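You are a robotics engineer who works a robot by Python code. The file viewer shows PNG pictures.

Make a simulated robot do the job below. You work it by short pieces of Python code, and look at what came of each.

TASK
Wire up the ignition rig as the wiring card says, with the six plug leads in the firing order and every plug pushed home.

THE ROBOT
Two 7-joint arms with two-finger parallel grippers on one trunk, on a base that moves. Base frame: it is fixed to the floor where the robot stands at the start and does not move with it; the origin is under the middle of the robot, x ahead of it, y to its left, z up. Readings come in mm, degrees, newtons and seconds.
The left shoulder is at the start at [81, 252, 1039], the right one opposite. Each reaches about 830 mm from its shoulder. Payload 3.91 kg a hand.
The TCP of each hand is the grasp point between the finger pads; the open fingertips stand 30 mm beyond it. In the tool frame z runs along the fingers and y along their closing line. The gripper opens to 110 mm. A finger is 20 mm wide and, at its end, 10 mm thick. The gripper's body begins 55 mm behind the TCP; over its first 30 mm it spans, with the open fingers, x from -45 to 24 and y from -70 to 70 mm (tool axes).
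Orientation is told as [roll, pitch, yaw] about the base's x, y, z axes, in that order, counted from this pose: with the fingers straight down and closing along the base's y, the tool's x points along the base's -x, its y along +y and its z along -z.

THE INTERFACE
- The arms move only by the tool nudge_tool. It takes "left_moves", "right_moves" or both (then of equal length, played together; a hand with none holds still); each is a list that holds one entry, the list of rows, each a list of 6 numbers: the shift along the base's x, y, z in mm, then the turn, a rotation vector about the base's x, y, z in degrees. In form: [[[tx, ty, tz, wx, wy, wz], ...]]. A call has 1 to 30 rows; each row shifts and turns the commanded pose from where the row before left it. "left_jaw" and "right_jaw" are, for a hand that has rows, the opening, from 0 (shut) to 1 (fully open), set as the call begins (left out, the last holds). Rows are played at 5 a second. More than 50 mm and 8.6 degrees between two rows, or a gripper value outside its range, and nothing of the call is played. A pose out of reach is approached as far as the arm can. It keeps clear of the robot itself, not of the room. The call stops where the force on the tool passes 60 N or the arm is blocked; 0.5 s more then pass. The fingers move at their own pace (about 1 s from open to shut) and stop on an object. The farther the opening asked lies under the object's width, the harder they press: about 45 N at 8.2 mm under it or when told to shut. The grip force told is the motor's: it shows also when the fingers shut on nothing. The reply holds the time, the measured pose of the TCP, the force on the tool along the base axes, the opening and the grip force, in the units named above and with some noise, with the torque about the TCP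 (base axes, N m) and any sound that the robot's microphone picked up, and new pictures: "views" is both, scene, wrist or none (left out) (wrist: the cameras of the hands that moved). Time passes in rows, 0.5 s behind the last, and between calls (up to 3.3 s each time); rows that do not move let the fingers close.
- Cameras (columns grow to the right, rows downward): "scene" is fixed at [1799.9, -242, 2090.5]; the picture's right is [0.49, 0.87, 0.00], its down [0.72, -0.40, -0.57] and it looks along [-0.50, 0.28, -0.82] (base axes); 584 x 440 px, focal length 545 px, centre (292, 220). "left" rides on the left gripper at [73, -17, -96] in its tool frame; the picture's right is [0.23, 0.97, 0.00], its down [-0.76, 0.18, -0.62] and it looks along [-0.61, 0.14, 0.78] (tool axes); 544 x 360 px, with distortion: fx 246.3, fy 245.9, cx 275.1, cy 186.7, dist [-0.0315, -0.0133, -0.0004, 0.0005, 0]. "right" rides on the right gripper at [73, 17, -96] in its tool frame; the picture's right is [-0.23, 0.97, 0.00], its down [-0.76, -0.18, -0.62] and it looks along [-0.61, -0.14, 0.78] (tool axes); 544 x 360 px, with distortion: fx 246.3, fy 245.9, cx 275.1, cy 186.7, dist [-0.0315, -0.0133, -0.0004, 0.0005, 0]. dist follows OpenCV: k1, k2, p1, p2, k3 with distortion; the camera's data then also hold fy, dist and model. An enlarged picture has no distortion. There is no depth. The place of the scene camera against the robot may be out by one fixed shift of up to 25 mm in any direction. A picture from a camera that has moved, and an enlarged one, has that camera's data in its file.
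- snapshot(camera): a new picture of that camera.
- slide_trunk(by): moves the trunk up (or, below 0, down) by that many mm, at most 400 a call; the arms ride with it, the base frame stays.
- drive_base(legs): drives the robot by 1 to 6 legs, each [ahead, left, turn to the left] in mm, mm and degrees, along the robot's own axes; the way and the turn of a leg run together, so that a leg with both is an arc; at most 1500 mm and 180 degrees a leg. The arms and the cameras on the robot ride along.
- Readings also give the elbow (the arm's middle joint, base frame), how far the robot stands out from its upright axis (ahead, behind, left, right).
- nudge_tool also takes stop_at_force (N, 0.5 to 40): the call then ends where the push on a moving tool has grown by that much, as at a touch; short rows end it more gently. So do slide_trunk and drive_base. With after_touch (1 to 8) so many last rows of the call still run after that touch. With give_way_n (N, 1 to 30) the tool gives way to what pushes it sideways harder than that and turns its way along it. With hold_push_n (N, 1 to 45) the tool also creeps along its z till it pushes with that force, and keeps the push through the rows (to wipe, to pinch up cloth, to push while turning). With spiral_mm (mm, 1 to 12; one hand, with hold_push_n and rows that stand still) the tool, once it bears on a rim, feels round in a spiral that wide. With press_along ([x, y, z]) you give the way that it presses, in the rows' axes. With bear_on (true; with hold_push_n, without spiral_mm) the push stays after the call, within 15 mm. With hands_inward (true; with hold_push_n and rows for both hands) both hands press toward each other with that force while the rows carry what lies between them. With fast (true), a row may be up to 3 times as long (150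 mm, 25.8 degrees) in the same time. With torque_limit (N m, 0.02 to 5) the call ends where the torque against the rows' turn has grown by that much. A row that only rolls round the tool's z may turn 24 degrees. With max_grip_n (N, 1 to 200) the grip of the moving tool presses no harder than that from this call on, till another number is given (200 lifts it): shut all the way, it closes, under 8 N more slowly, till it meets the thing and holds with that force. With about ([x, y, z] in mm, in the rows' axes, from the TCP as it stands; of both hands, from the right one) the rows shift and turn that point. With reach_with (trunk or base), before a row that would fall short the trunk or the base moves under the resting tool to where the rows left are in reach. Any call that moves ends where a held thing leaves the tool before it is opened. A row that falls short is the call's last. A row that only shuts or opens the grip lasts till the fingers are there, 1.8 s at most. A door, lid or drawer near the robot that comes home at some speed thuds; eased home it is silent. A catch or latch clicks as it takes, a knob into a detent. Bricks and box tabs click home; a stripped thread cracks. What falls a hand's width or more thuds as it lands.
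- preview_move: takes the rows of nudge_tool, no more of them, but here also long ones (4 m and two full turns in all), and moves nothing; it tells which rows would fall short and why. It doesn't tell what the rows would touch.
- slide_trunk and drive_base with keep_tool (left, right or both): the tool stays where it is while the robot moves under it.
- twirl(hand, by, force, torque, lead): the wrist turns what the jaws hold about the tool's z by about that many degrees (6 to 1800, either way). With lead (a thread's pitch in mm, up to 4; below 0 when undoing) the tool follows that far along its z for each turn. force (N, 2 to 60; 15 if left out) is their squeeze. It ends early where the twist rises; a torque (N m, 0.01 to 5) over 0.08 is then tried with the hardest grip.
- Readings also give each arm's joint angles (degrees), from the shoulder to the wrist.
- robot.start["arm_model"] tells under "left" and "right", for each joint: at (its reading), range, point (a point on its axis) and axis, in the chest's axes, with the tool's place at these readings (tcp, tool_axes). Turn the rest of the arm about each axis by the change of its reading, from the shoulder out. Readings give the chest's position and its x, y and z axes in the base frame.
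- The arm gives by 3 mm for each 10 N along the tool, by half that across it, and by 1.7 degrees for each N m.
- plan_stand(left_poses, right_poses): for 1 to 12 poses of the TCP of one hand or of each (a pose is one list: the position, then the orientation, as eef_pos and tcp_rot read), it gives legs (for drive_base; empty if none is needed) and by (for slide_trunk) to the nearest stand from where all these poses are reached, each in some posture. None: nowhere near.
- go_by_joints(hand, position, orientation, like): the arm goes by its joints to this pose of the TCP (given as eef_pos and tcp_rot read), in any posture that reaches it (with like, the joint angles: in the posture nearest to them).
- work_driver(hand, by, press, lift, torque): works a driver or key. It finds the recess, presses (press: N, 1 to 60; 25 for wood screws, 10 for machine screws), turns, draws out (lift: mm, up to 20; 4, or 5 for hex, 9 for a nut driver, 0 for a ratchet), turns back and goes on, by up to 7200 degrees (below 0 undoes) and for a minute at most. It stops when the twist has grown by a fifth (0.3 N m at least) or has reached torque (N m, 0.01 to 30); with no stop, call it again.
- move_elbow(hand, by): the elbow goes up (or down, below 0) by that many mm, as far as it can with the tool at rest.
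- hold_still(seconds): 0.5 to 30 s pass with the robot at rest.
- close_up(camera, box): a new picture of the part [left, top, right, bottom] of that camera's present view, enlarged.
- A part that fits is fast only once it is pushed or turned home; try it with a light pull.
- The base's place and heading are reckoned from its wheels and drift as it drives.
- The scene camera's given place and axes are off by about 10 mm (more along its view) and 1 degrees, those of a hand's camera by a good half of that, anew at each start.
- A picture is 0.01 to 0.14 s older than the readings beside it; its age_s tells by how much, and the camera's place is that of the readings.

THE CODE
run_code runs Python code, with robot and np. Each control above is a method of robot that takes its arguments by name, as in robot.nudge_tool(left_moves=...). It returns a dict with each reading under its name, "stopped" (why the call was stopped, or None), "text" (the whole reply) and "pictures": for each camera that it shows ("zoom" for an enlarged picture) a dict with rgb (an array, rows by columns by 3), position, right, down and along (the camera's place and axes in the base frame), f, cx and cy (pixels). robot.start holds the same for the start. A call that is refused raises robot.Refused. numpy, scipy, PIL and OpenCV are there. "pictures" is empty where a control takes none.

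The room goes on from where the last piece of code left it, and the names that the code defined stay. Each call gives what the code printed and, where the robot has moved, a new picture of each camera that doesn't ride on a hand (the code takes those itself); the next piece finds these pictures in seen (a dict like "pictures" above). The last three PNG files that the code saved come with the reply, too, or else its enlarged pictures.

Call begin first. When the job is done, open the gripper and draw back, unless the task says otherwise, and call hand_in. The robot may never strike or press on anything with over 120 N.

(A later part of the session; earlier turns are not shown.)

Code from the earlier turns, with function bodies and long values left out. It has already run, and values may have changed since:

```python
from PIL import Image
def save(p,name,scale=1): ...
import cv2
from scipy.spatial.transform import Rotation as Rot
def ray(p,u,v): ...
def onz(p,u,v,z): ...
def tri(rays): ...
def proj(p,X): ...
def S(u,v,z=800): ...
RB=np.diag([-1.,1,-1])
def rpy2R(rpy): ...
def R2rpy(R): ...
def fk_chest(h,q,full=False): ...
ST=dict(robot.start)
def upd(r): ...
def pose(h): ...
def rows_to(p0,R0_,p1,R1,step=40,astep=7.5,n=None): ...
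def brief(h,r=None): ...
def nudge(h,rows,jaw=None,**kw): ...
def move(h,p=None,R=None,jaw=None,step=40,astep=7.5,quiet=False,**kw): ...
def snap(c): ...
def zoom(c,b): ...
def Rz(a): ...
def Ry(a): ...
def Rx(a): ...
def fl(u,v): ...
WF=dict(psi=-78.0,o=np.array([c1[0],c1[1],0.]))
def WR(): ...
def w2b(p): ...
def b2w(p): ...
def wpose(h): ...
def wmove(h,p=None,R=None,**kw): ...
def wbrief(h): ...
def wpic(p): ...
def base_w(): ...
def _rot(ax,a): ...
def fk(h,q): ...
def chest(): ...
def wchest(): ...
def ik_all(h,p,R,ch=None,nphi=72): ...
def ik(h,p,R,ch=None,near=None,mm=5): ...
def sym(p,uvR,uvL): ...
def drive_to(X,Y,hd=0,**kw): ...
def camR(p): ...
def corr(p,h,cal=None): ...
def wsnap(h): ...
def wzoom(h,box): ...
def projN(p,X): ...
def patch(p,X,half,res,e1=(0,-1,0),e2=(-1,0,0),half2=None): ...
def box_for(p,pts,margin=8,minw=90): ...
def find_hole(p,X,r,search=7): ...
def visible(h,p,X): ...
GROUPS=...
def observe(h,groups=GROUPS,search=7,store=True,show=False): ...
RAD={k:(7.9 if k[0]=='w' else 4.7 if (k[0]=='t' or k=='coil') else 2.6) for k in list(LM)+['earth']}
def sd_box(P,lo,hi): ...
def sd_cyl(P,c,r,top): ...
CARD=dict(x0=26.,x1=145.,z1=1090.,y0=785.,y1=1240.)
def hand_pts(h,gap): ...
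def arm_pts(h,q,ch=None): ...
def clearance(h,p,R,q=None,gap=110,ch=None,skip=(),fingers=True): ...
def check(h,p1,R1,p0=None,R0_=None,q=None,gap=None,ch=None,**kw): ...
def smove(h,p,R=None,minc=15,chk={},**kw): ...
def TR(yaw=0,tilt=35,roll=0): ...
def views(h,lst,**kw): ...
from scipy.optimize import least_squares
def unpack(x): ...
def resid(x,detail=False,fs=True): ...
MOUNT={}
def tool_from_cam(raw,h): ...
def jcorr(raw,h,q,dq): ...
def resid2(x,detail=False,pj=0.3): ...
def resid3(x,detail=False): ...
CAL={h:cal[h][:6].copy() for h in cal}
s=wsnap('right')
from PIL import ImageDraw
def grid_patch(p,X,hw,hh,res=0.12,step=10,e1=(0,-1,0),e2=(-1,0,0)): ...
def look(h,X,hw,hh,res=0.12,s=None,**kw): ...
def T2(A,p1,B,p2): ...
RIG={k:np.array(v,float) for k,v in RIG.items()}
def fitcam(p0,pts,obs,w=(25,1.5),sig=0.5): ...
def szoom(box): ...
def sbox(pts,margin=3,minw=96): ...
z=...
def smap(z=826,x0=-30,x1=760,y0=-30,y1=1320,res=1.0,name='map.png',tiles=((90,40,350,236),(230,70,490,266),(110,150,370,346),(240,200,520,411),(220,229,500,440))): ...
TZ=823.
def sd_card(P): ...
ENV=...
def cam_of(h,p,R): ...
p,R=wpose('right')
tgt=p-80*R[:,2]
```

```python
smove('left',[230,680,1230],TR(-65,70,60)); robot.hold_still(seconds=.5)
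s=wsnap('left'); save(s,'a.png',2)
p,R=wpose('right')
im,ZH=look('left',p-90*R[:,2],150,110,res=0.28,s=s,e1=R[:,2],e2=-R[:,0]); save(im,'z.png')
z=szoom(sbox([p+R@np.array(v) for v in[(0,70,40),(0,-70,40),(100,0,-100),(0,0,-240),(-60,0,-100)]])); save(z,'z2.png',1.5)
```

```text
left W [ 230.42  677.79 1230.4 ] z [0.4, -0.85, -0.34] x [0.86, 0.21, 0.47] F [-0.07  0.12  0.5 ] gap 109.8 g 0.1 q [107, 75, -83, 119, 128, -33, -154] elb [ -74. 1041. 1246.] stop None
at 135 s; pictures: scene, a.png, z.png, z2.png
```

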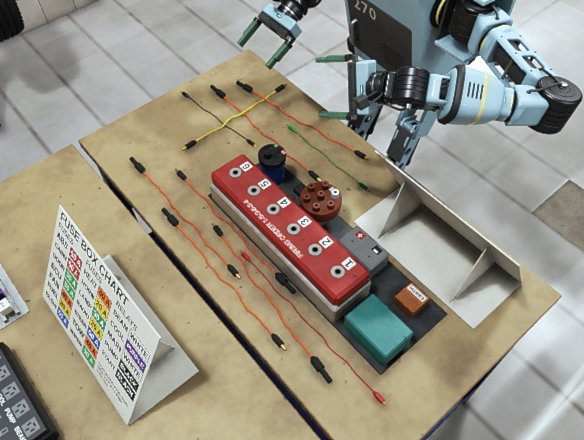

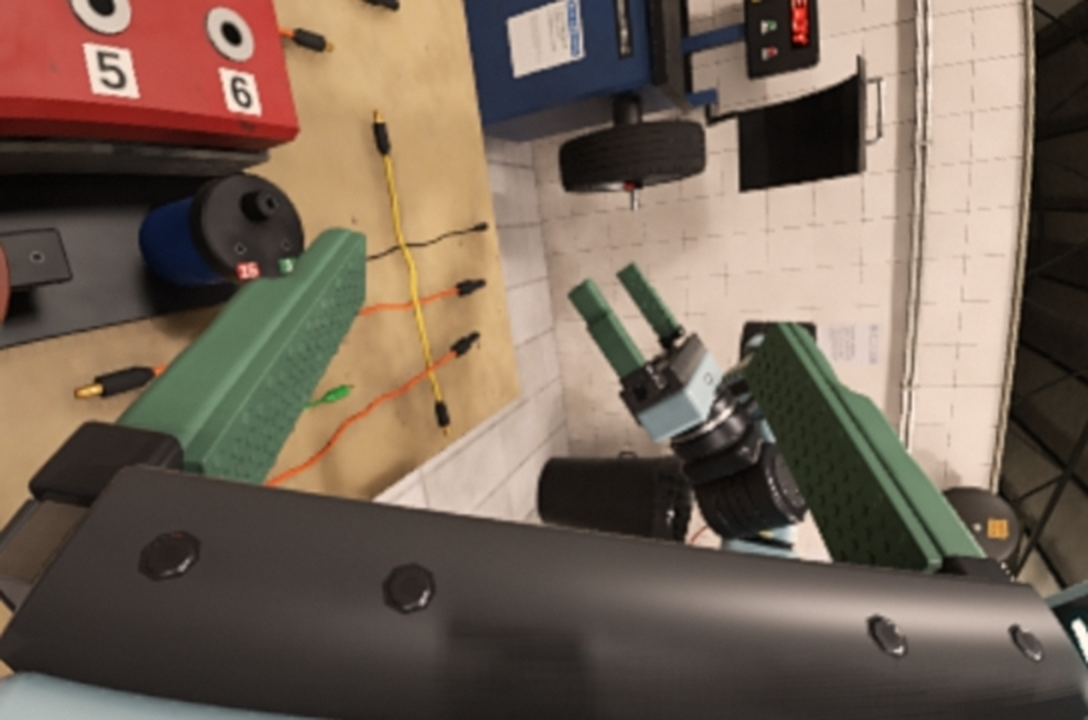

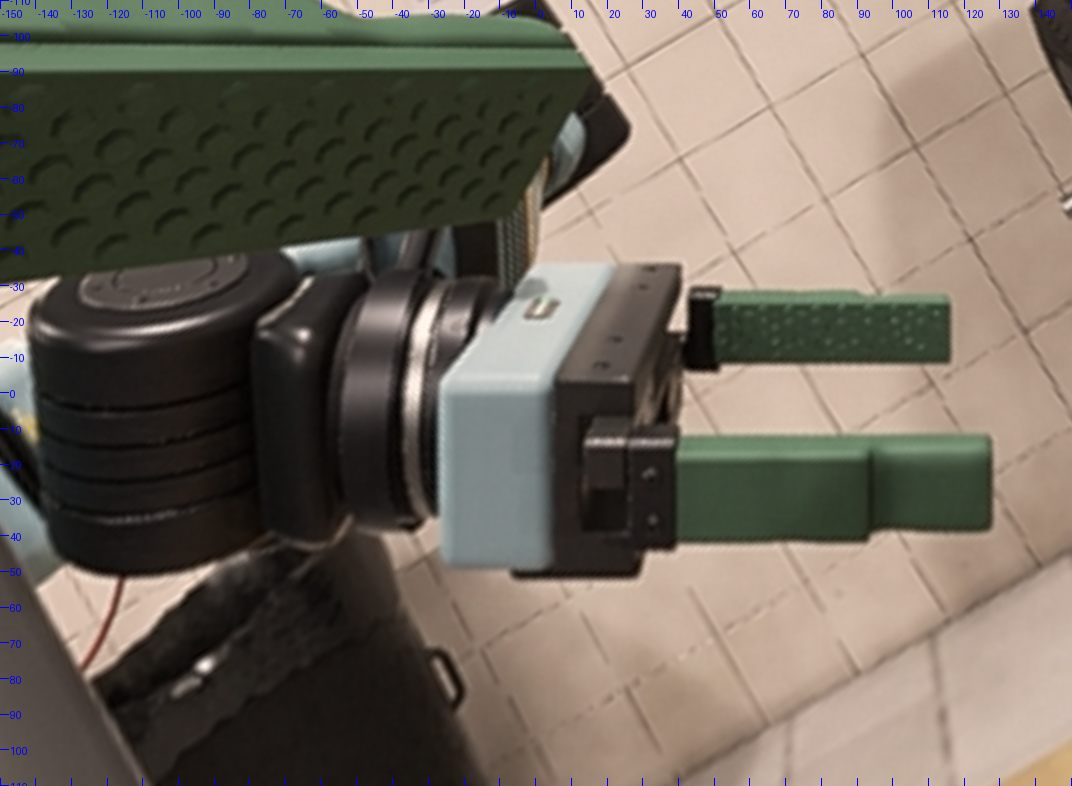

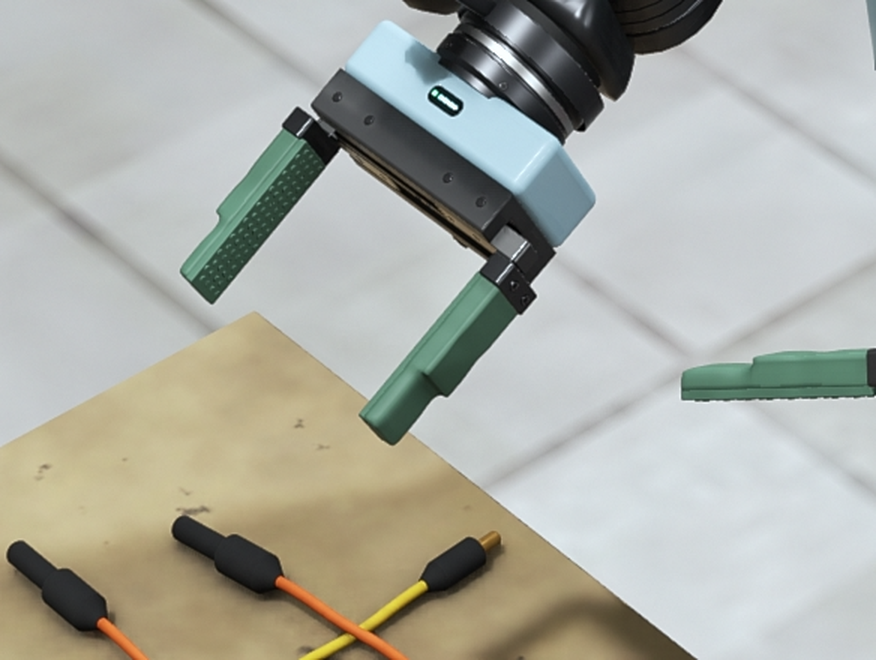

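```python
def chest_at(X,Y,hd=0,z=1243):
    px=np.interp(z,[1050,1240,1265],[65,5.7,-8]); pt=np.interp(z,[1050,1240,1265],[33.6,13.4,8])
    return np.array([X,Y,0])+Rz(hd)@np.array([px,0,z]),Rz(hd)@Ry(pt)
def best_post(h,p,R,ch=None,gap=30,skip=('table',)):
    Q,E,m=ik_all(h,p,R,ch,nphi=48); best=None
    for i in np.argsort(-m)[:25]:
        A=arm_pts(h,Q[i],ch); cl=min(float((f(A[:,:3])-A[:,3]).min()) for f in ENV.values())
        sc=min(m[i],cl/2)
        if best is None or sc>best[0]: best=(round(float(sc)),round(float(m[i])),round(cl),Q[i].round().astype(int).tolist())
    return best
def tcp_for_tip(tip,R): return np.array(tip,float)-30*R[:,2]
for z_ in(1243,1120):
  for Yb in(480,600,350):
    ch=chest_at(-235,Yb,0,z_); print('chest',z_,'Y',Yb)
    for h,tip,R,n in [('right',[120,175,832],TR(-80,45,180),'F boot'),('left',[38,635,832],TR(98,45,180),'F pin'),('right',[421,771,961],TR(30,45,0),'w3 R'),('left',[421,771,961],TR(0,45,0),'w3 L'),('left',[326,750,953],TR(0,45,0),'t3 L'),('right',[421,691,961],TR(50,45,0),'w4 R'),('right',[421,531,961],TR(50,45,0),'w6 R'),('left',[421,931,961],TR(-10,45,0),'w1 L'),('left',[120,175,832],TR(-80,45,180),'F boot L'),('right',[38,635,832],TR(98,45,180),'F pin R')]:
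        print('  ',n,best_post(h,tcp_for_tip(tip,R),R,ch))
```

```text
chest 1243 Y 480
   F boot (16, 16, 149, [96, 29, -131, 112, -120, 98, -4])
   F pin (18, 18, 38, [95, 2, -129, 103, -90, 96, 23])
   w3 R None
   w3 L (7, 14, 15, [116, 39, -133, 90, -136, 35, 86])
   t3 L (-7, 8, -13, [-55, 139, 35, 113, -152, 44, 110])
   w4 R None
   w6 R (35, 35, 175, [88, 12, -87, 63, -105, 39, 3])
   w1 L (11, 19, 22, [111, -4, 126, 75, 124, 57, -103])
   F boot L (10, 10, 122, [64, -13, -91, 68, 48, -39, 6])
   F pin R (37, 37, 116, [63, 14, -93, 103, 57, -42, -11])
chest 1243 Y 600
   F boot (19, 19, 149, [93, 51, -128, 115, -136, 96, -19])
   F pin (7, 7, 29, [91, -16, -125, 82, 97, -100, -162])
   w3 R (10, 10, 127, [89, -13, -89, 43, 50, -44, -140])
   w3 L (13, 13, 27, [117, 22, -134, 89, -134, 41, 100])
   t3 L (-8, 12, -15, [119, 25, -135, 110, 35, -56, -66])
   w4 R (28, 28, 140, [87, 5, -84, 57, -108, 40, 3])
   w6 R (51, 51, 177, [92, 28, -95, 73, -91, 34, -7])
   w1 L (4, 15, 8, [115, 47, -132, 87, 55, -23, -118])
   F boot L None
   F pin R (28, 28, 68, [14, 10, -33, 116, -132, 86, 125])
chest 1243 Y 350
   F boot (17, 17, 149, [97, 5, -130, 100, -104, 97, 2])
   F pin (15, 15, 41, [93, 26, -129, 116, -107, 100, 18])
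   w3 R None
   w3 L (17, 17, 37, [57, -6, 40, 83, -4, -79, 141])
   t3 L (12, 19, 24, [39, -4, 31, 107, 6, -88, 149])
   w4 R None
   w6 R (9, 9, 175, [88, -14, -83, 34, -104, 39, -4])
   w1 L (-6, 37, -12, [97, 14, 108, 48, -50, -66, 91])
   F boot L (33, 33, 114, [64, 10, -91, 94, 45, -41, 10])
   F pin R (15, 15, 111, [59, -8, -89, 79, 57, -45, -15])
chest 1120 Y 480
   F boot (11, 11, 147, [132, 29, -134, 133, -103, 99, 3])
   F pin (21, 21, 56, [132, -1, -126, 122, -70, 89, 28])
   w3 R None
   w3 L (-7, 17, -14, [146, 48, -130, 104, 60, -45, -107])
   t3 L (-12, 16, -24, [-21, 131, 37, 126, 49, -50, -87])
   w4 R (13, 13, 126, [117, -10, -91, 51, -100, 46, 16])
   w6 R (41, 41, 169, [116, 18, -88, 80, -103, 48, 17])
   w1 L (11, 16, 21, [147, -5, 131, 90, -73, -57, 76])
   F boot L (11, 11, 85, [94, -12, -92, 89, 49, -50, 27])
   F pin R (23, 23, 140, [121, 5, -118, 121, 45, -25, 45])
chest 1120 Y 600
   F boot (8, 8, 144, [134, 58, -139, 136, 56, -103, 162])
   F pin (6, 6, 16, [127, -17, -119, 101, 117, -97, -154])
   w3 R (17, 17, 126, [118, -6, -92, 64, 60, -56, -129])
   w3 L (6, 14, 11, [148, 28, -133, 103, 61, -47, -89])
   t3 L (-9, 10, -18, [156, 26, -137, 123, 54, -54, -69])
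   w4 R (35, 35, 127, [118, 12, -92, 75, -102, 46, 19])
   w6 R (55, 55, 167, [112, 35, -83, 89, -97, 50, 5])
   w1 L (-5, 17, -10, [-25, 130, 37, 101, 73, -29, -128])
   F boot L None
   F pin R (8, 8, 148, [132, 20, -134, 136, 19, -16, 65])
chest 1120 Y 350
   F boot (17, 17, 147, [130, 6, -126, 120, -87, 98, 9])
   F pin (7, 7, 17, [128, 26, -130, 137, 92, -99, -154])
   w3 R None
   w3 L (-3, 18, -6, [-19, 129, 24, 97, -104, 25, 54])
   t3 L (-6, 24, -11, [-1, 123, 9, 120, -126, 30, 76])
   w4 R None
   w6 R (19, 19, 170, [116, -4, -89, 59, -103, 48, 18])
   w1 L (-2, 32, -4, [133, 10, 115, 67, 110, 70, -95])
   F boot L (31, 31, 80, [91, 11, -90, 113, 47, -54, 27])
   F pin R (14, 14, 49, [83, -9, -86, 98, 55, -58, 5])
at 135 s; pictures: none, as the robot has not moved
```

```python
def measure_sockets(h,s,keys,search=7,groups=GROUPS):
    pts=[];obs=[];ks=[]
    for g in groups:
        g=[k for k in g if k in keys and k in RIG and visible(h,s,RIG[k])]
        if not g: continue
        z=wzoom(h,box_for(s,[RIG[k]+np.array(d)*(search+9) for k in g for d in([1,1,0],[-1,-1,0],[1,-1,0],[-1,1,0])],2))
        for k in g:
            Xf,sc,e,rr,im=find_hole(z,RIG[k],RAD[k],search)
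            if sc>25 and e<0.05 and abs(rr/RAD[k]-1)<0.12:
                u,v=proj(z,Xf); pts.append(RIG[k]); obs.append(((u-z['cx'])/z['f'],(v-z['cy'])/z['f'])); ks.append(k)
    return ks,np.array(pts),np.array(obs)
RAD={k:(7.5 if k[0]=='w' else 4.5 if (k[0]=='t' or k=='coil') else 2.45) for k in list(RIG)+['earth']}
FREE=set(RIG)
def register(h,search=30,keys=None,apply=True):
    """planar fit of W to the base frame from one hand picture"""
    keys=FREE if keys is None else keys
    for it,(ks_,se) in enumerate((([k for k in keys if k[0]=='w'],search),(keys,5))):
        if it==0 and search<=5: continue
        s=wsnap(h); ks,pts,obs=measure_sockets(h,s,ks_,se)
        if len(ks)<2: print('register: too few',ks); return None
        Rc=camR(s); c0=np.array([330,720,0.])
        def f(x):
            P=(pts-c0)@Rz(x[2]).T+c0+[x[0],x[1],x[3]]; c=(P-s['position'])@Rc
            return np.r_[((c[:,:2]/c[:,2:]-obs)*c[:,2:]).ravel(),x[2]*0.05,x[3]*0.1]
        so=least_squares(f,np.zeros(4),loss='soft_l1',f_scale=0.5); x=so.x
        print('reg',h,len(ks),'dx,dy,dpsi,dz',x,'res',np.abs(so.fun[:-2]).max().round(2))
        if apply:
            o=w2b(Rz(x[2])@(-c0)+c0+[x[0],x[1],0]); WF['psi']+=x[2]; WF['o']=np.r_[o[:2],0]
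    return x
smove('left',[200,700,1270],TR(-20,35,20))
smove('right',[230,370,1150],TR(20,40,0))
drive_to(-240,660,0)
s=wsnap('right'); save(s,'a.png',2)
register('right'); register('left',5,apply=False); print(base_w())
```

```text
left W [ 199.64  701.36 1269.7 ] z [0.54, -0.19, -0.82] x [0.84, 0.06, 0.54] F [-0.29  0.07  0.2 ] gap 109.8 g 0.1 q [130, 61, -86, 124, 92, -82, -112] elb [ -33. 1004. 1331.] stop None
right W [ 230.84  367.77 1151.9 ] z [0.6, 0.22, -0.77] x [0.72, 0.26, 0.64] F [-0.43 -0.51  0.  ] gap 110.1 g 0.1 q [110, 39, -88, 122, -117, 74, 65] elb [  37.   30. 1276.] stop None
base [-238.16  653.85   -0.09] stop None
reg right 6 dx,dy,dpsi,dz [-0.14 -0.58 -0.08  0.25] res 0.16
reg right 18 dx,dy,dpsi,dz [ 0.03 -0.07  0.04  0.27] res 0.37
reg left 17 dx,dy,dpsi,dz [0.05 0.27 0.12 0.39] res 0.15
[-238.    654.14   -0.05]
at 141 s; pictures: scene, a.png
```

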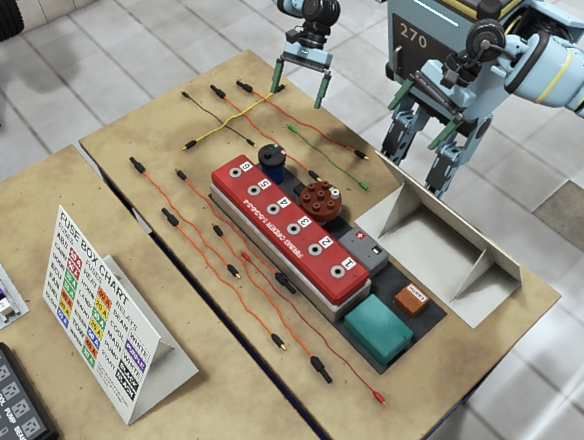

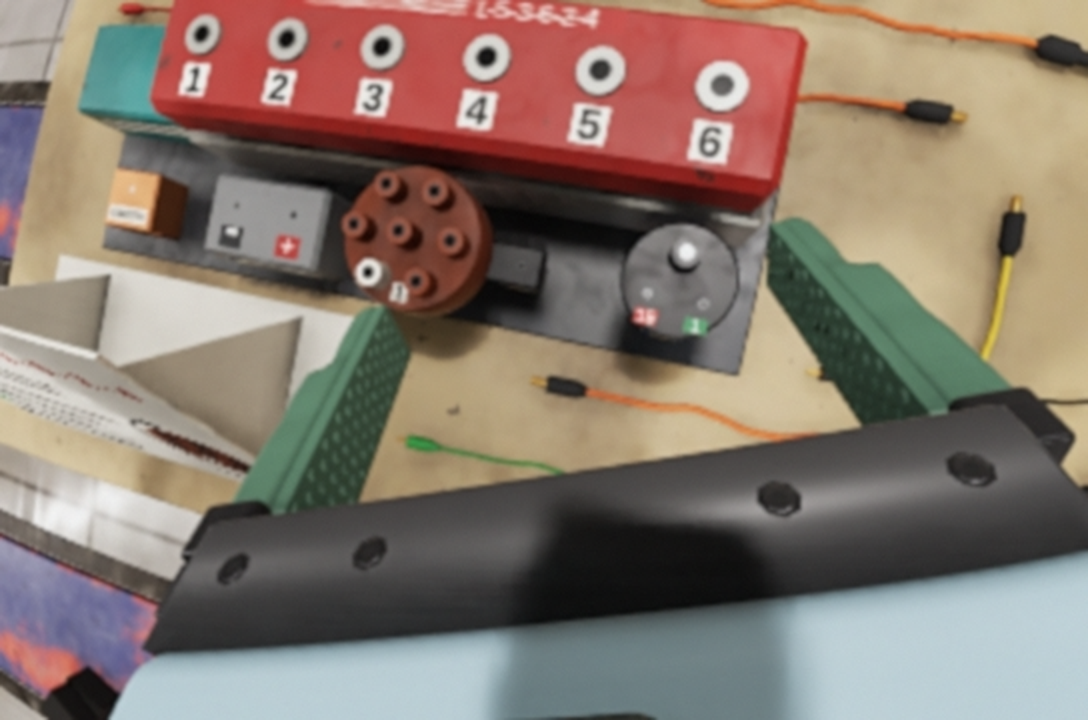

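```python
PL={'pin':dict(parts=[[(0,2.8),(1.5,4),(16,4)],[(16,8.2),(44,8.2),(54,4)]],r=8.2,L=54,front=16,bl=28),
    'boot':dict(parts=[[(0,6),(1,7),(34,7)],[(34,11),(62,11),(72,4)]],r=11,L=72,front=34,bl=28),
    'lt':dict(parts=[[(0,0.8),(2,2),(12,2)],[(12,6.3),(32,6.3),(42,3)]],r=6.3,L=42,front=12,bl=20)}
def basis(t):
    t=np.array(t,float);t=t/np.linalg.norm(t); a=np.cross(t,[1,0,0] if abs(t[0])<0.8 else [0,1,0]); a/=np.linalg.norm(a); return t,a,np.cross(t,a)
def hulls(z,kind,tip,t,parts=None):
    t,a,b=basis(t); an=np.linspace(0,2*np.pi,40,endpoint=False); ring=np.cos(an)[:,None]*a+np.sin(an)[:,None]*b; out=[]
    for part in parts or PL[kind]['parts']:
        P=np.vstack([tip-s*t+r*ring for s,r in part]); uv=projN(z,P).astype(np.float32); idx=cv2.convexHull(uv,returnPoints=False,clockwise=False)[:,0]
        out.append((P[idx],uv[idx]))
    return out
def tool_true(s):
    """tool pose in W from a hand picture (steadier than the TCP reading)"""
    p,R=tool_from_cam(s['raw'],s['hand']); return b2w(p),WR().T@R
def finger_hulls(z,tool,gap,grow=1.2):
    p,R=tool; H=[]
    def bx(lo,hi): return np.array([[x,y,zz] for x in(lo[0],hi[0]) for y in(lo[1],hi[1]) for zz in(lo[2],hi[2])],float)
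    B=[bx((-24,-70,-115),(24,70,-55))]
    for sy in(-1,1):
        B+=[bx((-10-grow,sy*(gap/2-0.3),0),(10+grow,sy*(gap/2+10+grow),30+grow)),bx((-11-grow,sy*(gap/2-0.3),-55),(11+grow,sy*(gap/2+17),1))]
    for b in B:
        P=b@R.T+p
        if ((P-z['position'])@z['along']).min()<5: continue
        H.append(cv2.convexHull(projN(z,P).astype(np.float32)))
    return H
def contour_pts(z,kind,tip,t,masks=(),step=0.8,parts=None):
    Hs=hulls(z,kind,tip,t,parts); P=[];N=[];I=[]; sc=z['f']/((tip-z['position'])@z['along'])
    for i,(P3,uv) in enumerate(Hs):
        c=uv.mean(0); acc=0
        for j in range(len(uv)):
            a,b=uv[j],uv[(j+1)%len(uv)]; l=np.linalg.norm(b-a)
            if l<1e-6: continue
            n=np.array([b[1]-a[1],a[0]-b[0]])/l; n=n if n@(a-c)>0 else -n
            while acc<l:
                f=acc/l; acc+=step*sc; q=a+(b-a)*f; X=P3[j]+(P3[(j+1)%len(uv)]-P3[j])*f
                if any(k!=i and cv2.pointPolygonTest(Hs[k][1],(float(q[0]),float(q[1])),True)>-0.5*sc for k in range(len(Hs))): continue
                if (tip-X)@t>PL[kind]['L']-1.0: continue
                if any(cv2.pointPolygonTest(m,(float(q[0]),float(q[1])),True)>-0.3*sc for m in masks): continue
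                if not(4<q[0]<z['rgb'].shape[1]-4 and 4<q[1]<z['rgb'].shape[0]-4): continue
                P.append(X);N.append(n);I.append(i)
            acc-=l
    return np.array(P).reshape(-1,3),np.array(N).reshape(-1,2),np.array(I),sc
def edge_search(z,P,N,sc,rng):
    if 'lab' not in z:
        lab=cv2.cvtColor(np.array(z['rgb']).astype(np.uint8),cv2.COLOR_RGB2LAB).astype(np.float32); lab[...,0]=np.log(lab[...,0]+25)*70; lab[...,1:]*=1.3; z['lab']=cv2.GaussianBlur(lab,(0,0),0.8)
    uv=projN(z,P); ds=np.arange(-rng*sc-1,rng*sc+1.01,0.5); Q=(uv[:,None]+ds[None,:,None]*N[:,None]).astype(np.float32)
    pr=cv2.remap(z['lab'],Q[...,0],Q[...,1],cv2.INTER_LINEAR,borderMode=cv2.BORDER_REPLICATE); g=np.linalg.norm(pr[:,2:]-pr[:,:-2],axis=2); dd=ds[1:-1]
    gw=g*np.exp(-0.5*(dd/(rng*sc))**2); k=gw.argmax(1); gm=g[np.arange(len(k)),k]
    return uv+dd[k][:,None]*N,gm
def fit_plug(zs,kind,tip,t,masks=None,rngs=(3,2,1.2,0.8,0.6),prior=(4,8),zfix=None,parts=None,extra=None):
    tip=np.array(tip,float); t=np.array(t,float)/np.linalg.norm(t); masks=masks or [()]*len(zs); Lc=PL[kind]['L']/2; c0=tip-Lc*t; t0=t.copy()
    for rng in rngs:
        D=[]
        for z,m in zip(zs,masks):
            P,N,I,sc=contour_pts(z,kind,tip,t,m,parts=parts)
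            if len(P)==0: continue
            E,g=edge_search(z,P,N,sc,rng); ok=g>3.5; D.append((z,P[ok],N[ok],E[ok],sc,np.minimum(g[ok]/10,1),len(P)))
        c=tip-Lc*t; _,a,b=basis(t)
        def tf(x): return Rot.from_rotvec(np.radians(x[3]*a+x[4]*b)).as_matrix()
        def f(x):
            Rm=tf(x); o=[(((projN(z,(P-c)@Rm.T+c+x[:3])-E)*N).sum(1)/sc*w/0.25) for z,P,N,E,sc,w,_ in D]
            o+=[(c+x[:3]-c0)/prior[0],np.degrees(Rm@t-t0)/prior[1]]
            if zfix is not None: o+=[np.array([(c[2]+x[2]-zfix)*8,np.degrees((Rm@t)[2])*4])]
            if extra is not None: o+=[extra(c+x[:3],Rm@t)]
            return np.concatenate(o)
        so=least_squares(f,np.zeros(5),loss='cauchy',f_scale=max(1,rng*1.5)); t=tf(so.x)@t; tip=c+so.x[:3]+Lc*t
    info=[];k=0
    for z,P,N,E,sc,w,n in D:
        e=np.abs(so.fun[k:k+len(P)]*0.25/w); k+=len(P); info.append((n,int((e<0.35).sum())))
    return tip,t,info
def overlay(z,kind,tip,t,marks=(),size=420,masks=(),half=None):
    im=np.array(z['rgb']).astype(np.uint8); c=projN(z,tip-PL[kind]['L']*0.42*t); sc=z['f']/((tip-z['position'])@z['along']); hw=(half or PL[kind]['L']*0.75)*sc; k=size/(2*hw)
    M=np.array([[k,0,size/2-k*c[0]],[0,k,size/2-k*c[1]]]); im=cv2.warpAffine(im,M,(size,size),flags=cv2.INTER_CUBIC); im=(255*(im/255.)**0.75).astype(np.uint8)
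    P,N,I,_=contour_pts(z,kind,tip,t,masks,step=1.2)
    for q in projN(z,P)*k+M[:,2]: cv2.circle(im,(int(q[0]*16),int(q[1]*16)),14,(0,255,255),-1,cv2.LINE_AA,4)
    for X in marks:
        q=projN(z,X)*k+M[:,2]; cv2.drawMarker(im,(int(round(q[0])),int(round(q[1]))),(255,0,255),cv2.MARKER_CROSS,12,1)
    return im
def plug_box_pts(kind,tip,t,m=14):
    return [np.array(tip)-s*np.array(t)+np.array([a,b,c])*m for s in(0,PL[kind]['L']) for a in(-1,1) for b in(-1,1) for c in(-1,1)]
def plug_views(cams,kind,tip,t,m=10):
    zs=[]
    for c in cams:
        P=plug_box_pts(kind,tip,t,m)
        zs.append(szoom(sbox(P)) if c=='scene' else wzoom(c,box_for(wsnap(c),P,2)))
    return zs
def dirv(a): return np.array([np.cos(np.radians(a)),np.sin(np.radians(a)),0])
smove('right',[120,560,1000],TR(20,30,0)); robot.hold_still(seconds=.5)
for nm,tip,t in [('E',[199,632,831],dirv(90)),('F',[35,665,831],dirv(98))]:
    zs=plug_views(['scene','right'],'pin',tip,t)
    tp,tt,info=fit_plug(zs,'pin',tip,t,rngs=(5,3,2,1.2,.8,.6)); print(nm,tp,tt,info)
    save(np.hstack([overlay(z,'pin',tp,tt) for z in zs]),nm+'.png')
```

```text
right W [119.   559.54 999.3 ] z [0.48, 0.18, -0.86] x [0.81, 0.3, 0.51] F [ 0.94  0.08 -0.7 ] gap 110.1 g 0.1 q [95, 38, -100, 138, -135, 80, 85] elb [  58.  223. 1204.] stop None
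E [201.28 633.37 828.37] [-0.01  1.   -0.  ] [(133, 93), (150, 104)]
F [ 34.65 665.12 826.74] [-0.15  0.99  0.04] [(138, 128), (145, 117)]
at 143 s; pictures: scene, E.png, F.png
```

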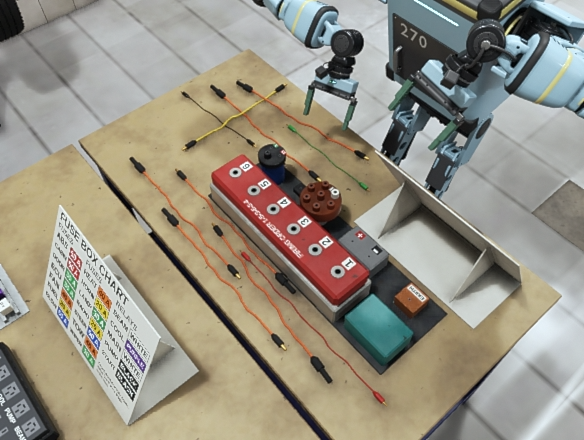

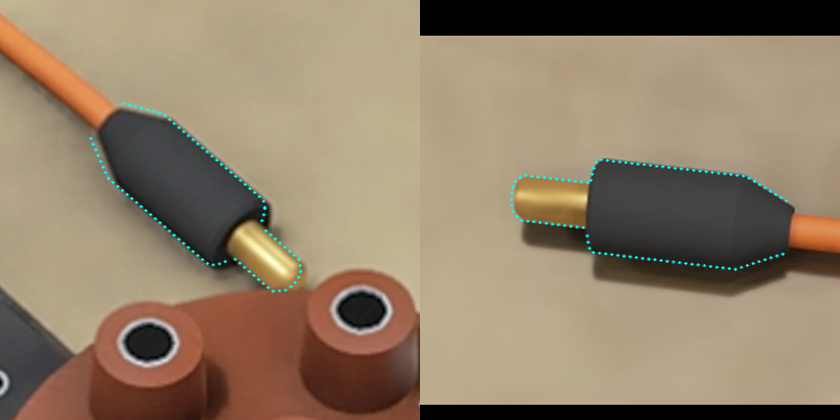

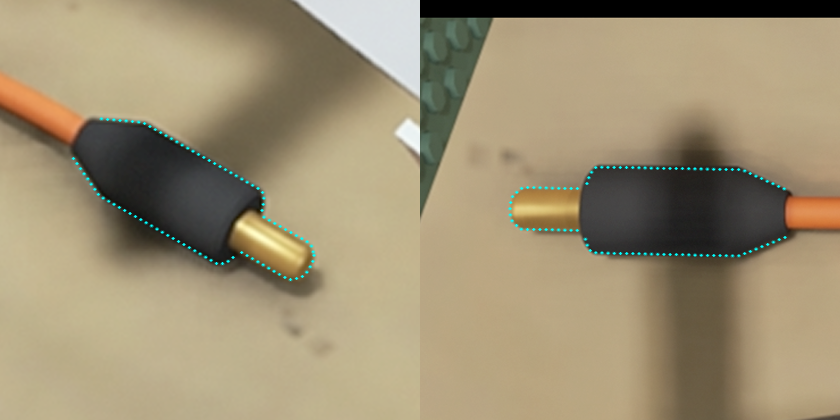

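```python
TZ=819.5
def dimplot(h,kind,tip,t,name):
    zs=plug_views([h],kind,tip,t); zc=TZ+PL[kind]['r']
    tp,tt,info=fit_plug(zs,kind,tip,t,rngs=(5,3,2,1.2,.8),zfix=zc); print(kind,tp,tt,info)
    z=zs[0]; c=tp-tt*PL[kind]['L']/2; v=c-z['position']; v/=np.linalg.norm(v); e2=np.cross(v,tt); e2/=np.linalg.norm(e2)
    im=grid_patch(z,tp-tt*40,45,15,res=0.08,step=5,e1=-tt,e2=e2); print('angle',np.degrees(np.arccos(v@tt)))
    return im
i1=dimplot('right','pin',[35,665,828],dirv(98),'')
smove('right',[130,420,960],TR(0,35,0)); robot.hold_still(seconds=.5)
i2=dimplot('right','lt',[128,388,826],dirv(-89),'')
smove('right',[190,130,960],TR(0,35,0)); robot.hold_still(seconds=.5)
i3=dimplot('right','boot',[201,80,830],dirv(-90),'')
save(np.vstack([i1,i2,i3]),'p.png')
```

```text
pin [ 35.01 664.6  827.77] [-0.16  0.99 -0.  ] [(145, 101)]
angle 72.2462904316993
right W [129.42 422.43 961.3 ] z [0.57, -0.0, -0.82] x [0.82, 0.0, 0.57] F [-0.07 -0.29  0.  ] gap 110.1 g 0.0 q [89, 60, -105, 141, -150, 77, 91] elb [ -38.  129. 1188.] stop None
lt [126.72 388.78 837.94] [ 0.03 -1.   -0.  ] [(115, 114)]
angle 89.22798128650642
Traceback (most recent call last):
  File "code41", line 11, in <module>
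    smove('right',[190,130,960],TR(0,35,0)); robot.hold_still(seconds=.5)
    ~~~~~^^^^^^^^^^^^^^^^^^^^^^^^^^^^^^^^^^
  File "code24", line 61, in smove
    if not c['ok'] or c['clear'][0]<minc: raise RuntimeError(('check',h,p,c))
                                          ^^^^^^^^^^^^^^^^^^^^^^^^^^^^^^^^^^^
RuntimeError: ('check', 'right', [190, 130, 960], {'ok': np.False_, 'clear': (110.2, 'table', [-10.0, -55.05, 30.0]), 'margin': 4.0, 'jump': 95, 'q': array([  -6.,   98.,  -11.,  108., -114.,   28.,   36.])})
at 145 s; pictures: scene, 378_zoom.png, 383_zoom.png
```

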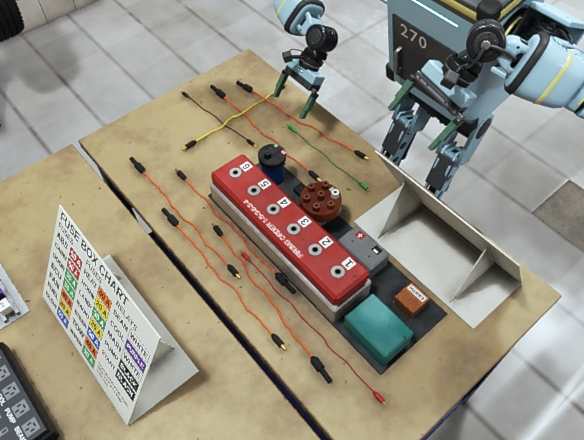

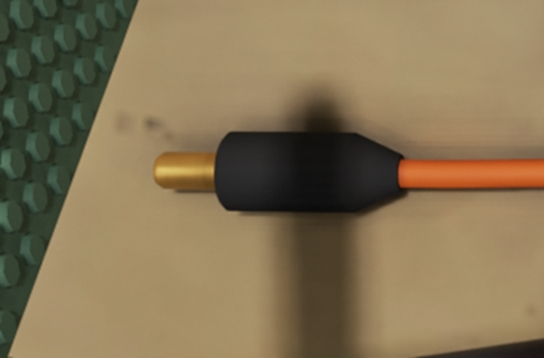

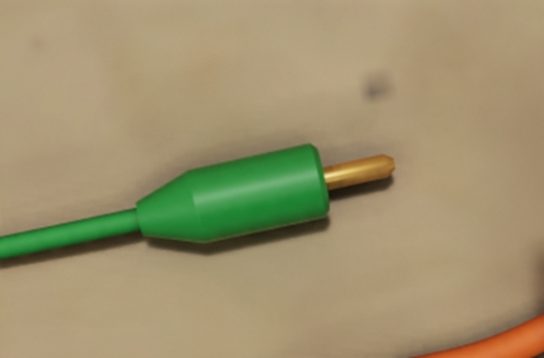

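```python
def fit_plug(zs,kind,tip,t,masks=None,rngs=(3,2,1.2,0.8,0.6),prior=(4,8),zfix=None,parts=None,extra=None):
    tip=np.array(tip,float); t=np.array(t,float)/np.linalg.norm(t); masks=masks or [()]*len(zs); Lc=PL[kind]['L']/2; c0=tip-Lc*t; t0=t.copy()
    for rng in rngs:
        D=[]
        for z,m in zip(zs,masks):
            P,N,I,sc=contour_pts(z,kind,tip,t,m,parts=parts)
            if len(P)==0: D.append(None); continue
            E,g=edge_search(z,P,N,sc,rng); ok=g>3.0; D.append((z,P[ok],N[ok],E[ok],sc,np.minimum(g[ok]/8,1),len(P)))
        c=tip-Lc*t; _,a,b=basis(t); fs=max(0.25,rng*0.4)
        def tf(x): return Rot.from_rotvec(np.radians(x[3]*a+x[4]*b)).as_matrix()
        def er(d,x,Rm): z,P,N,E,sc,w,_=d; return ((projN(z,(P-c)@Rm.T+c+x[:3])-E)*N).sum(1)/sc
        def f(x):
            Rm=tf(x); o=[]
            for d in D:
                if d is None: continue
                e=er(d,x,Rm); o.append(np.sign(e)*fs*np.sqrt(np.log1p((e/fs)**2))*d[5]/0.6)
            o+=[(c+x[:3]-c0)/prior[0],np.degrees(Rm@t-t0)/prior[1]]
            if zfix is not None: o+=[np.array([(c[2]+x[2]-zfix)*20,np.degrees((Rm@t)[2])*5])]
            if extra is not None: o+=[extra(c+x[:3],Rm@t)]
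            return np.concatenate(o)
        so=least_squares(f,np.zeros(5)+1e-3,diff_step=None); info=[(d[6],int((np.abs(er(d,so.x,tf(so.x)))<0.35).sum())) if d else (0,0) for d in D]
        t=tf(so.x)@t; tip=c+so.x[:3]+Lc*t
    return tip,t,info
i2=dimplot('right','lt',[128,388,826],dirv(-89),'')
smove('right',[170,230,970],TR(-25,35,0)); robot.hold_still(seconds=.5)
i3=dimplot('right','boot',[201,80,830],dirv(-90),'')
save(np.vstack([i1,i2,i3]),'p.png')
```

```text
lt [126.4  387.98 825.8 ] [ 0.02 -1.   -0.  ] [(115, 89)]
angle 89.17470853515815
right W [170.71 230.5  968.3 ] z [0.52, -0.24, -0.82] x [0.74, -0.35, 0.57] F [ 0.07 -0.12 -0.4 ] gap 110.1 g 0.0 q [90, 81, -100, 127, -142, 67, 86] elb [-142.   77. 1221.] stop None
boot [203.54  83.74 830.5 ] [ 0.03 -1.    0.  ] [(215, 56)]
angle 69.4187258577765
at 147 s; pictures: scene, p.png
```

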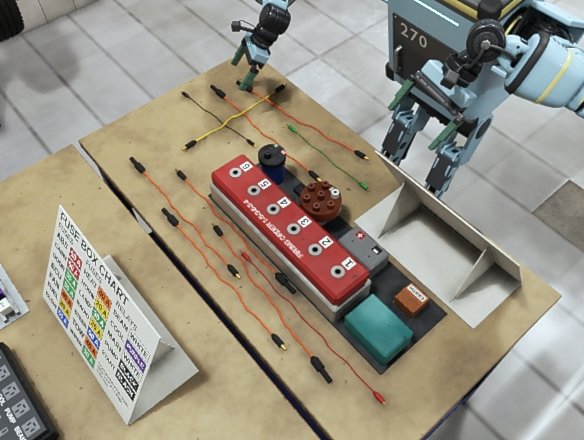

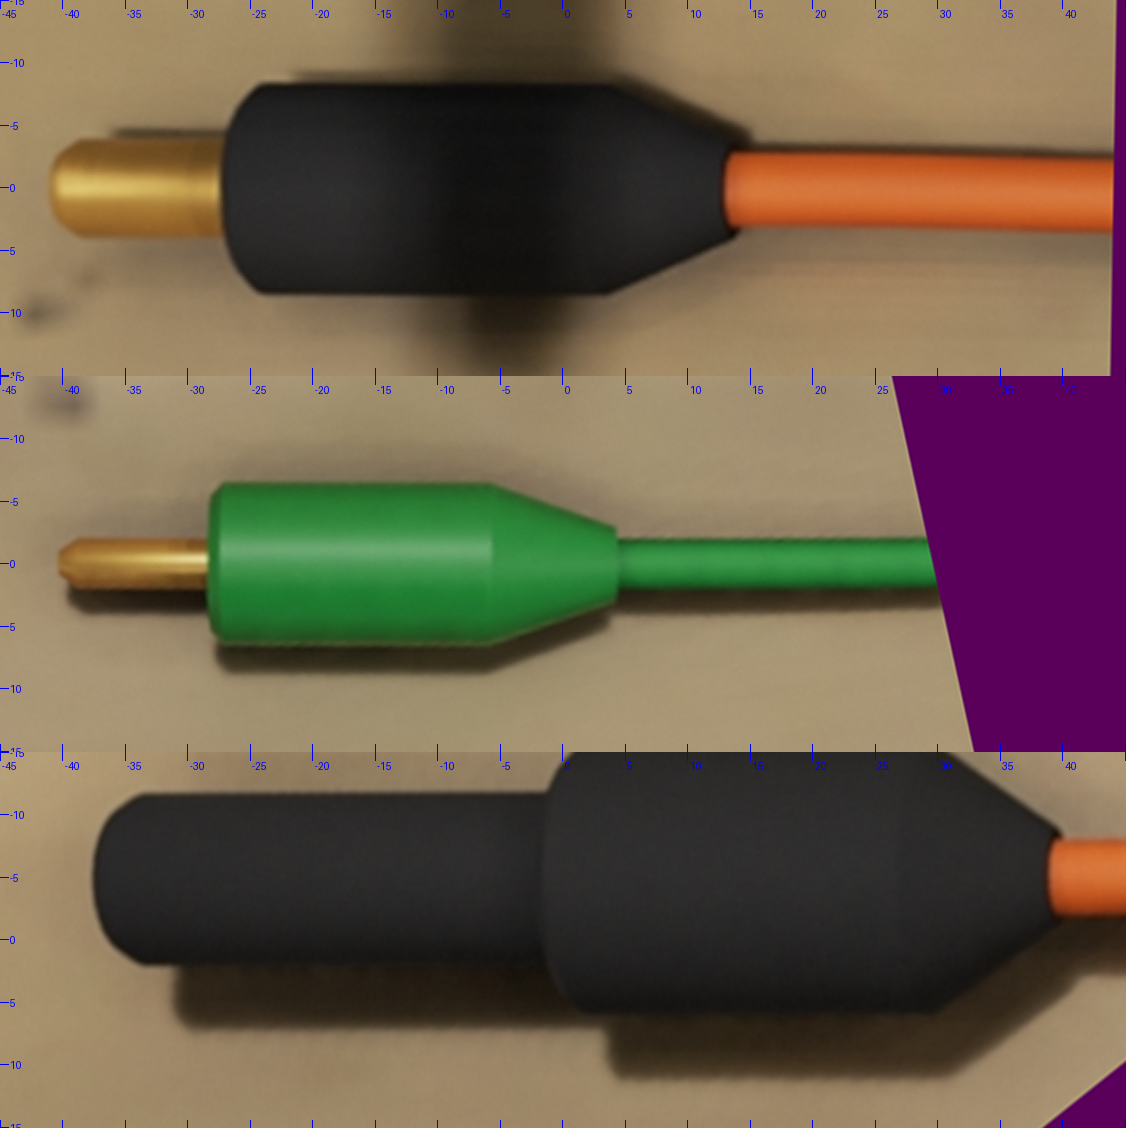

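```python
PL={'pin':dict(parts=[[(0,2.8),(1.3,4),(16,4)],[(16,7.7),(17,8.5),(44,8.5),(54,4)]],r=8.5,L=54,front=16,bl=28),
    'boot':dict(parts=[[(0,5.5),(2,7),(36,7)],[(36,10.2),(37,11),(66,11),(76,4)]],r=11,L=76,front=36,bl=30),
    'lt':dict(parts=[[(0,0.8),(1.6,2),(12,2)],[(12,5.7),(13,6.5),(34.3,6.5),(44.3,3)]],r=6.5,L=44.3,front=12,bl=22)}
def wfk(h,q,ch=None):
    c,C=ch if ch is not None else wchest(); T,Rt,*_=fk(h,q); return C@T+c,C@Rt
def arm_clear(h,q,ch=None):
    A=arm_pts(h,q,ch); return min(float((f(A[:,:3])-A[:,3]).min()) for f in ENV.values())
def choose_q(h,p,R,q0=None,ch=None,top=1):
    q0=np.array(ST[h+'_joint angles']) if q0 is None else np.array(q0)
    Q,E,m=ik_all(h,p,R,ch,nphi=90)
    if len(Q)==0: raise RuntimeError('no ik')
    cost=np.linalg.norm((Q-q0)*[1,1,1,1,.7,.7,.25],axis=1)+6*np.maximum(0,20-m)
    idx=np.argsort(cost)[:30]; cl=np.array([arm_clear(h,Q[i],ch) for i in idx]); c2=cost[idx]+4*np.maximum(0,50-cl); o=np.argsort(c2)
    return Q[idx[o[0]]] if top==1 else [Q[idx[i]] for i in o[:top]]
def poses_to_rows(P):
    rows=[]
    for (p0,Ra),(p1,Rb) in zip(P[:-1],P[1:]): rows+=rows_to(w2b(p0),WR()@Ra,w2b(p1),WR()@Rb,48,8.3)
    return rows
def other_clear(h,p,R,q,gap):
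    o='left' if h=='right' else 'right'; po,Ro=wpose(o); H=hand_pts(o,ST[o+'_finger_gap']); A=np.vstack([np.c_[H[:,:3]@Ro.T+po,H[:,3]],arm_pts(o,ST[o+'_joint angles'])])
    H=hand_pts(h,gap); B=np.vstack([np.c_[H[:,:3]@R.T+p,H[:,3]],arm_pts(h,q)])
    return float((np.linalg.norm(A[:,None,:3]-B[None,:,:3],axis=2)-A[:,None,3]-B[None,:,3]).min())
def plan_j(h,p1,R1,q1=None,straight=True,arc=0,step=35,astep=7.5,gap=None):
    """orientation follows a joint interpolation; position a straight line (plus arc) or the joint path"""
    q0=np.array(ST[h+'_joint angles']); p0,Ra=wpose(h); p1=np.array(p1,float); q1=choose_q(h,p1,R1) if q1 is None else np.array(q1,float); gap=ST[h+'_finger_gap'] if gap is None else gap
    ts=np.linspace(0,1,61); F=[wfk(h,q0+(q1-q0)*t) for t in ts]; e0=p0-F[0][0]; e1=p1-F[-1][0]
    w0=Rot.from_matrix(Ra@F[0][1].T).as_rotvec(); w1=Rot.from_matrix(R1@F[-1][1].T).as_rotvec()
    def at(t):
        T,R=wfk(h,q0+(q1-q0)*t); R=Rot.from_rotvec(w0*(1-t)+w1*t).as_matrix()@R
        T=(p0+(p1-p0)*t) if straight else T+e0*(1-t)+e1*t
        return T+np.array([0,0,arc*np.sin(np.pi*t)]),R
    G=[at(t) for t in ts]; ln=np.array([max(np.linalg.norm(b[0]-a[0])/step,Rot.from_matrix(b[1]@a[1].T).magnitude()*57.3/astep) for a,b in zip(G[:-1],G[1:])]); cs=np.r_[0,np.cumsum(ln)]
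    n=max(1,int(np.ceil(cs[-1]))); tt=np.interp(np.linspace(0,cs[-1],n+1),cs,ts); P=[at(t) for t in tt]
    worst=(1e9,);mm=999;oc=1e9;q=q0;jump=0
    for t,(p,R) in zip(tt[1:],P[1:]):
        s=ik(h,p,R,near=0.5*q+0.5*(q0+(q1-q0)*t),mm=3)
        if s is None: return P,dict(ok=False,why='noik',at=p)
        jump=max(jump,np.abs(s[0]-q).max()); q=s[0]; mm=min(mm,s[2]); cl=clearance(h,p,R,q,gap); oc=min(oc,other_clear(h,p,R,q,gap))
        if cl[0]<worst[0]: worst=cl
    return P,dict(ok=bool(jump<45),clear=worst,other=round(oc),margin=round(float(mm)),jump=round(float(jump)),q1=q1.round().astype(int).tolist(),n=n)
def jmove(h,p1,R1,minc=15,jaw=None,dry=False,nk={},**kw):
    P,c=plan_j(h,p1,R1,**kw); rows=poses_to_rows(P)
    if dry or not c['ok'] or c['clear'][0]<minc or c['other']<15:
        if dry: print(c); return c
        raise RuntimeError(('plan',c))
    for i in range(0,len(rows),30):
        t=robot.preview_move(**{h+'_moves':[rows[i:i+30]]})['text']
        if 'every row' not in t: raise RuntimeError((t,c))
        r=nudge(h,rows[i:i+30],jaw,**nk)
        if r['stopped']: wbrief(h); raise RuntimeError(r['stopped'])
    wbrief(h); return r
def yaw_of(t): return float(np.degrees(np.arctan2(t[1],t[0])))
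def grasp_pose(kind,tip,t,alpha=45,g=None,clr=1.2,roll=180):
    R=TR(yaw_of(t),90-alpha,roll); ca,sa=np.cos(np.radians(alpha)),np.sin(np.radians(alpha))
    zc=TZ+clr+10*ca; g=(10*sa+3.5) if g is None else g
    # point of the plug axis level with the finger tip's centre, then along the axis
    dz=(TZ+PL[kind]['r'])-zc
    c=np.array(tip,float)-np.array(t)*(PL[kind]['front']+g); c[2]=zc
    return c-30*R[:,2],R
tipF,tF=np.array([35,664.6,828]),dirv(99)
pg,Rg=grasp_pose('pin',tipF,tF); print(pg,clearance('right',pg,Rg,gap=30,fingers=False))
for q in choose_q('right',pg,Rg,top=3): print(q)
jmove('right',pg+[0,0,80],Rg,dry=True)
```

```text
[ 42.48 617.4  848.98] (17.7, 'table', [73.0, 17.0, -96.0])
[  65.99   42.61  -97.26  115.57 -104.68   33.8   146.01]
[  70.33   42.05 -102.5   115.57 -104.12   30.41  147.65]
[  74.54   41.2  -107.62  115.57 -103.72   27.01  149.4 ]
{'ok': True, 'clear': (69.9, 'table', [10.0, 65.05, 30.0]), 'other': 346, 'margin': 9, 'jump': 10, 'q1': [71, 46, -91, 126, -103, 42, 154], 'n': 14}
at 147 s; pictures: none, as the robot has not moved
```

```python
jmove('right',pg+[0,0,80],Rg,jaw=0.28)
smove('right',pg+[0,0,25],Rg,minc=10); robot.hold_still(seconds=.5)
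s=wsnap('right'); save(s,'a.png',2); print(tool_true(s)[0]-pg)
zs=plug_views(['scene','right'],'pin',tipF,tF)
save(np.hstack([overlay(z,'pin',tipF,tF) for z in zs]),'p.png')
z=szoom(sbox([pg+[0,0,0],pg+[0,-250,200],pg+[80,60,-20]],15)); save(z,'z.png',1.5)
```

```text
right W [ 42.22 617.54 929.  ] z [-0.11, 0.69, -0.71] x [0.11, -0.7, -0.7] F [-0.3   0.48 -0.4 ] gap 31.1 g 0.1 q [74, 46, -94, 126, -103, 41, 155] elb [   1.  187. 1120.] stop None
right W [ 42.88 616.87 875.4 ] z [-0.11, 0.7, -0.71] x [0.11, -0.7, -0.71] F [-0.27  0.58  0.  ] gap 31.1 g 0.0 q [68, 44, -97, 119, -105, 36, 149] elb [  -5.  196. 1095.] stop None
[-0.71 -0.68 27.24]
at 152 s; pictures: scene, a.png, p.png, z.png
```

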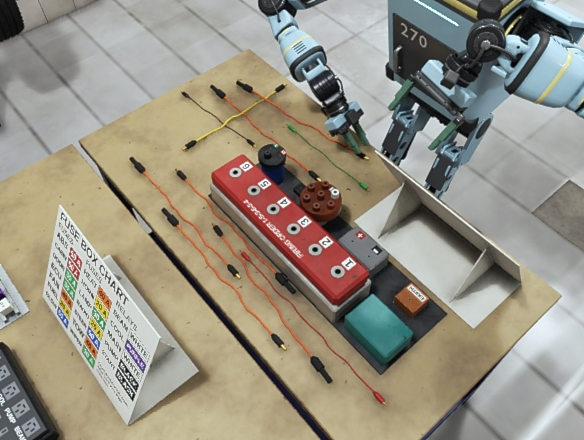

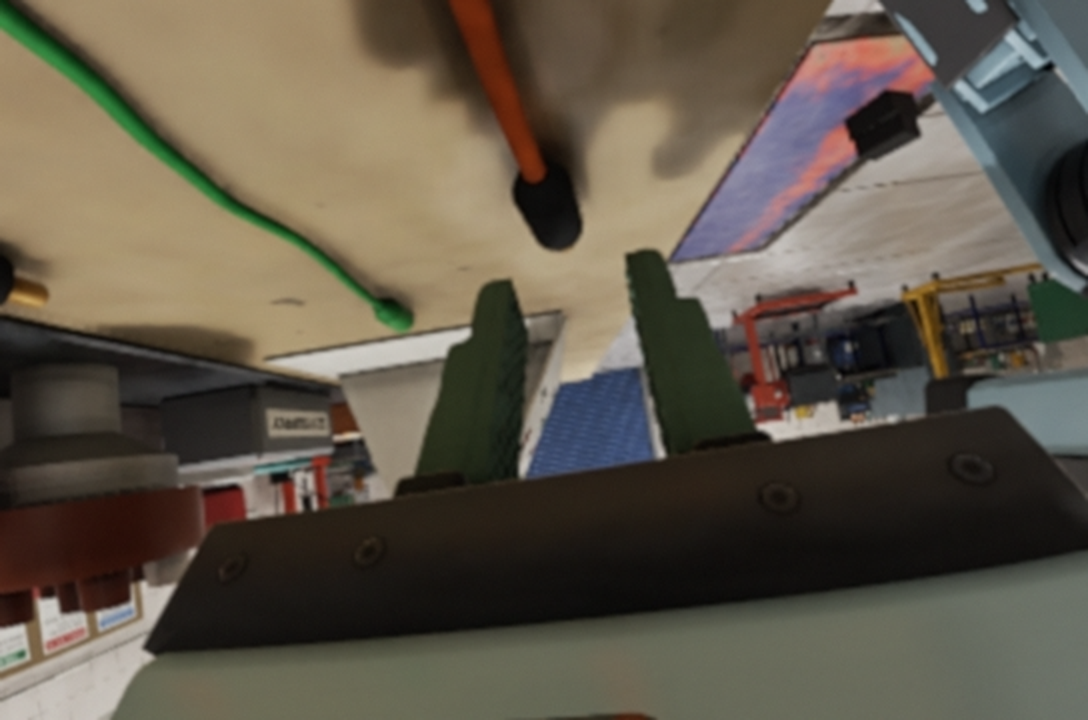

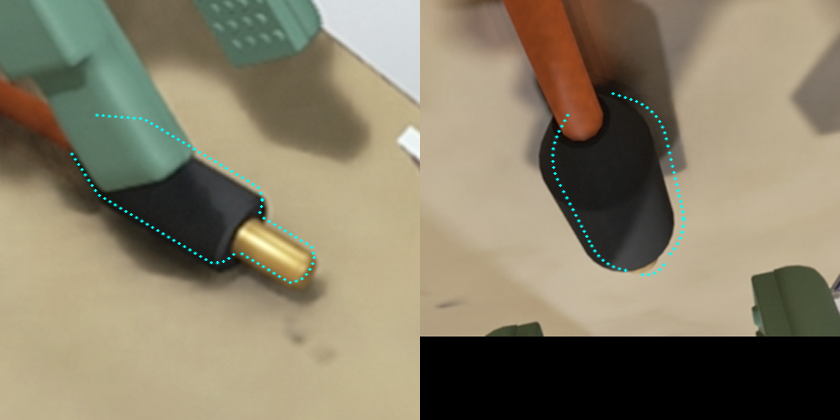

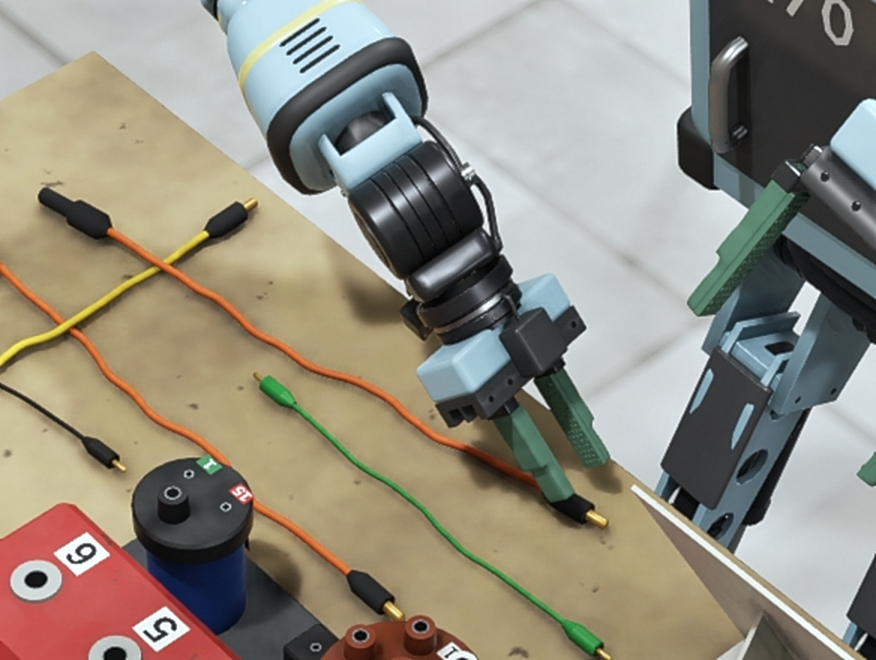

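```python
def finger_overlay(z,tool,gap,size=520,half=36):
    p,R=tool; c=projN(z,p+20*R[:,2]); sc=z['f']/((p-z['position'])@z['along']); k=size/(2*half*sc)
    M=np.array([[k,0,size/2-k*c[0]],[0,k,size/2-k*c[1]]]); im=cv2.warpAffine(np.array(z['rgb']).astype(np.uint8),M,(size,size),flags=cv2.INTER_CUBIC); im=(255*(im/255.)**0.6).astype(np.uint8)
    for sy in(-1,1):
        C_=np.array([[x,sy*(gap/2+y),zz] for x in(-10,10) for y in(0,10) for zz in(0,30)],float); uv=projN(z,C_@R.T+p)*k+M[:,2]
        for i in range(8):
            for j in range(i):
                if (C_[i]!=C_[j]).sum()==1: cv2.line(im,tuple((uv[i]*16).astype(int).tolist()),tuple((uv[j]*16).astype(int).tolist()),(255,0,255),1,cv2.LINE_AA,4)
    return im
tool=tool_true(s); p,R=tool
P=[p+R@np.array([x,y,zz]) for x in(-12,12) for y in(-32,32) for zz in(-5,35)]
z1=wzoom('right',box_for(s,P)); z2=szoom(sbox(P))
save(np.hstack([finger_overlay(z1,tool,31.1),finger_overlay(z2,tool,31.1)]),'p.png')
```

```text
at 152 s; pictures: p.png
```

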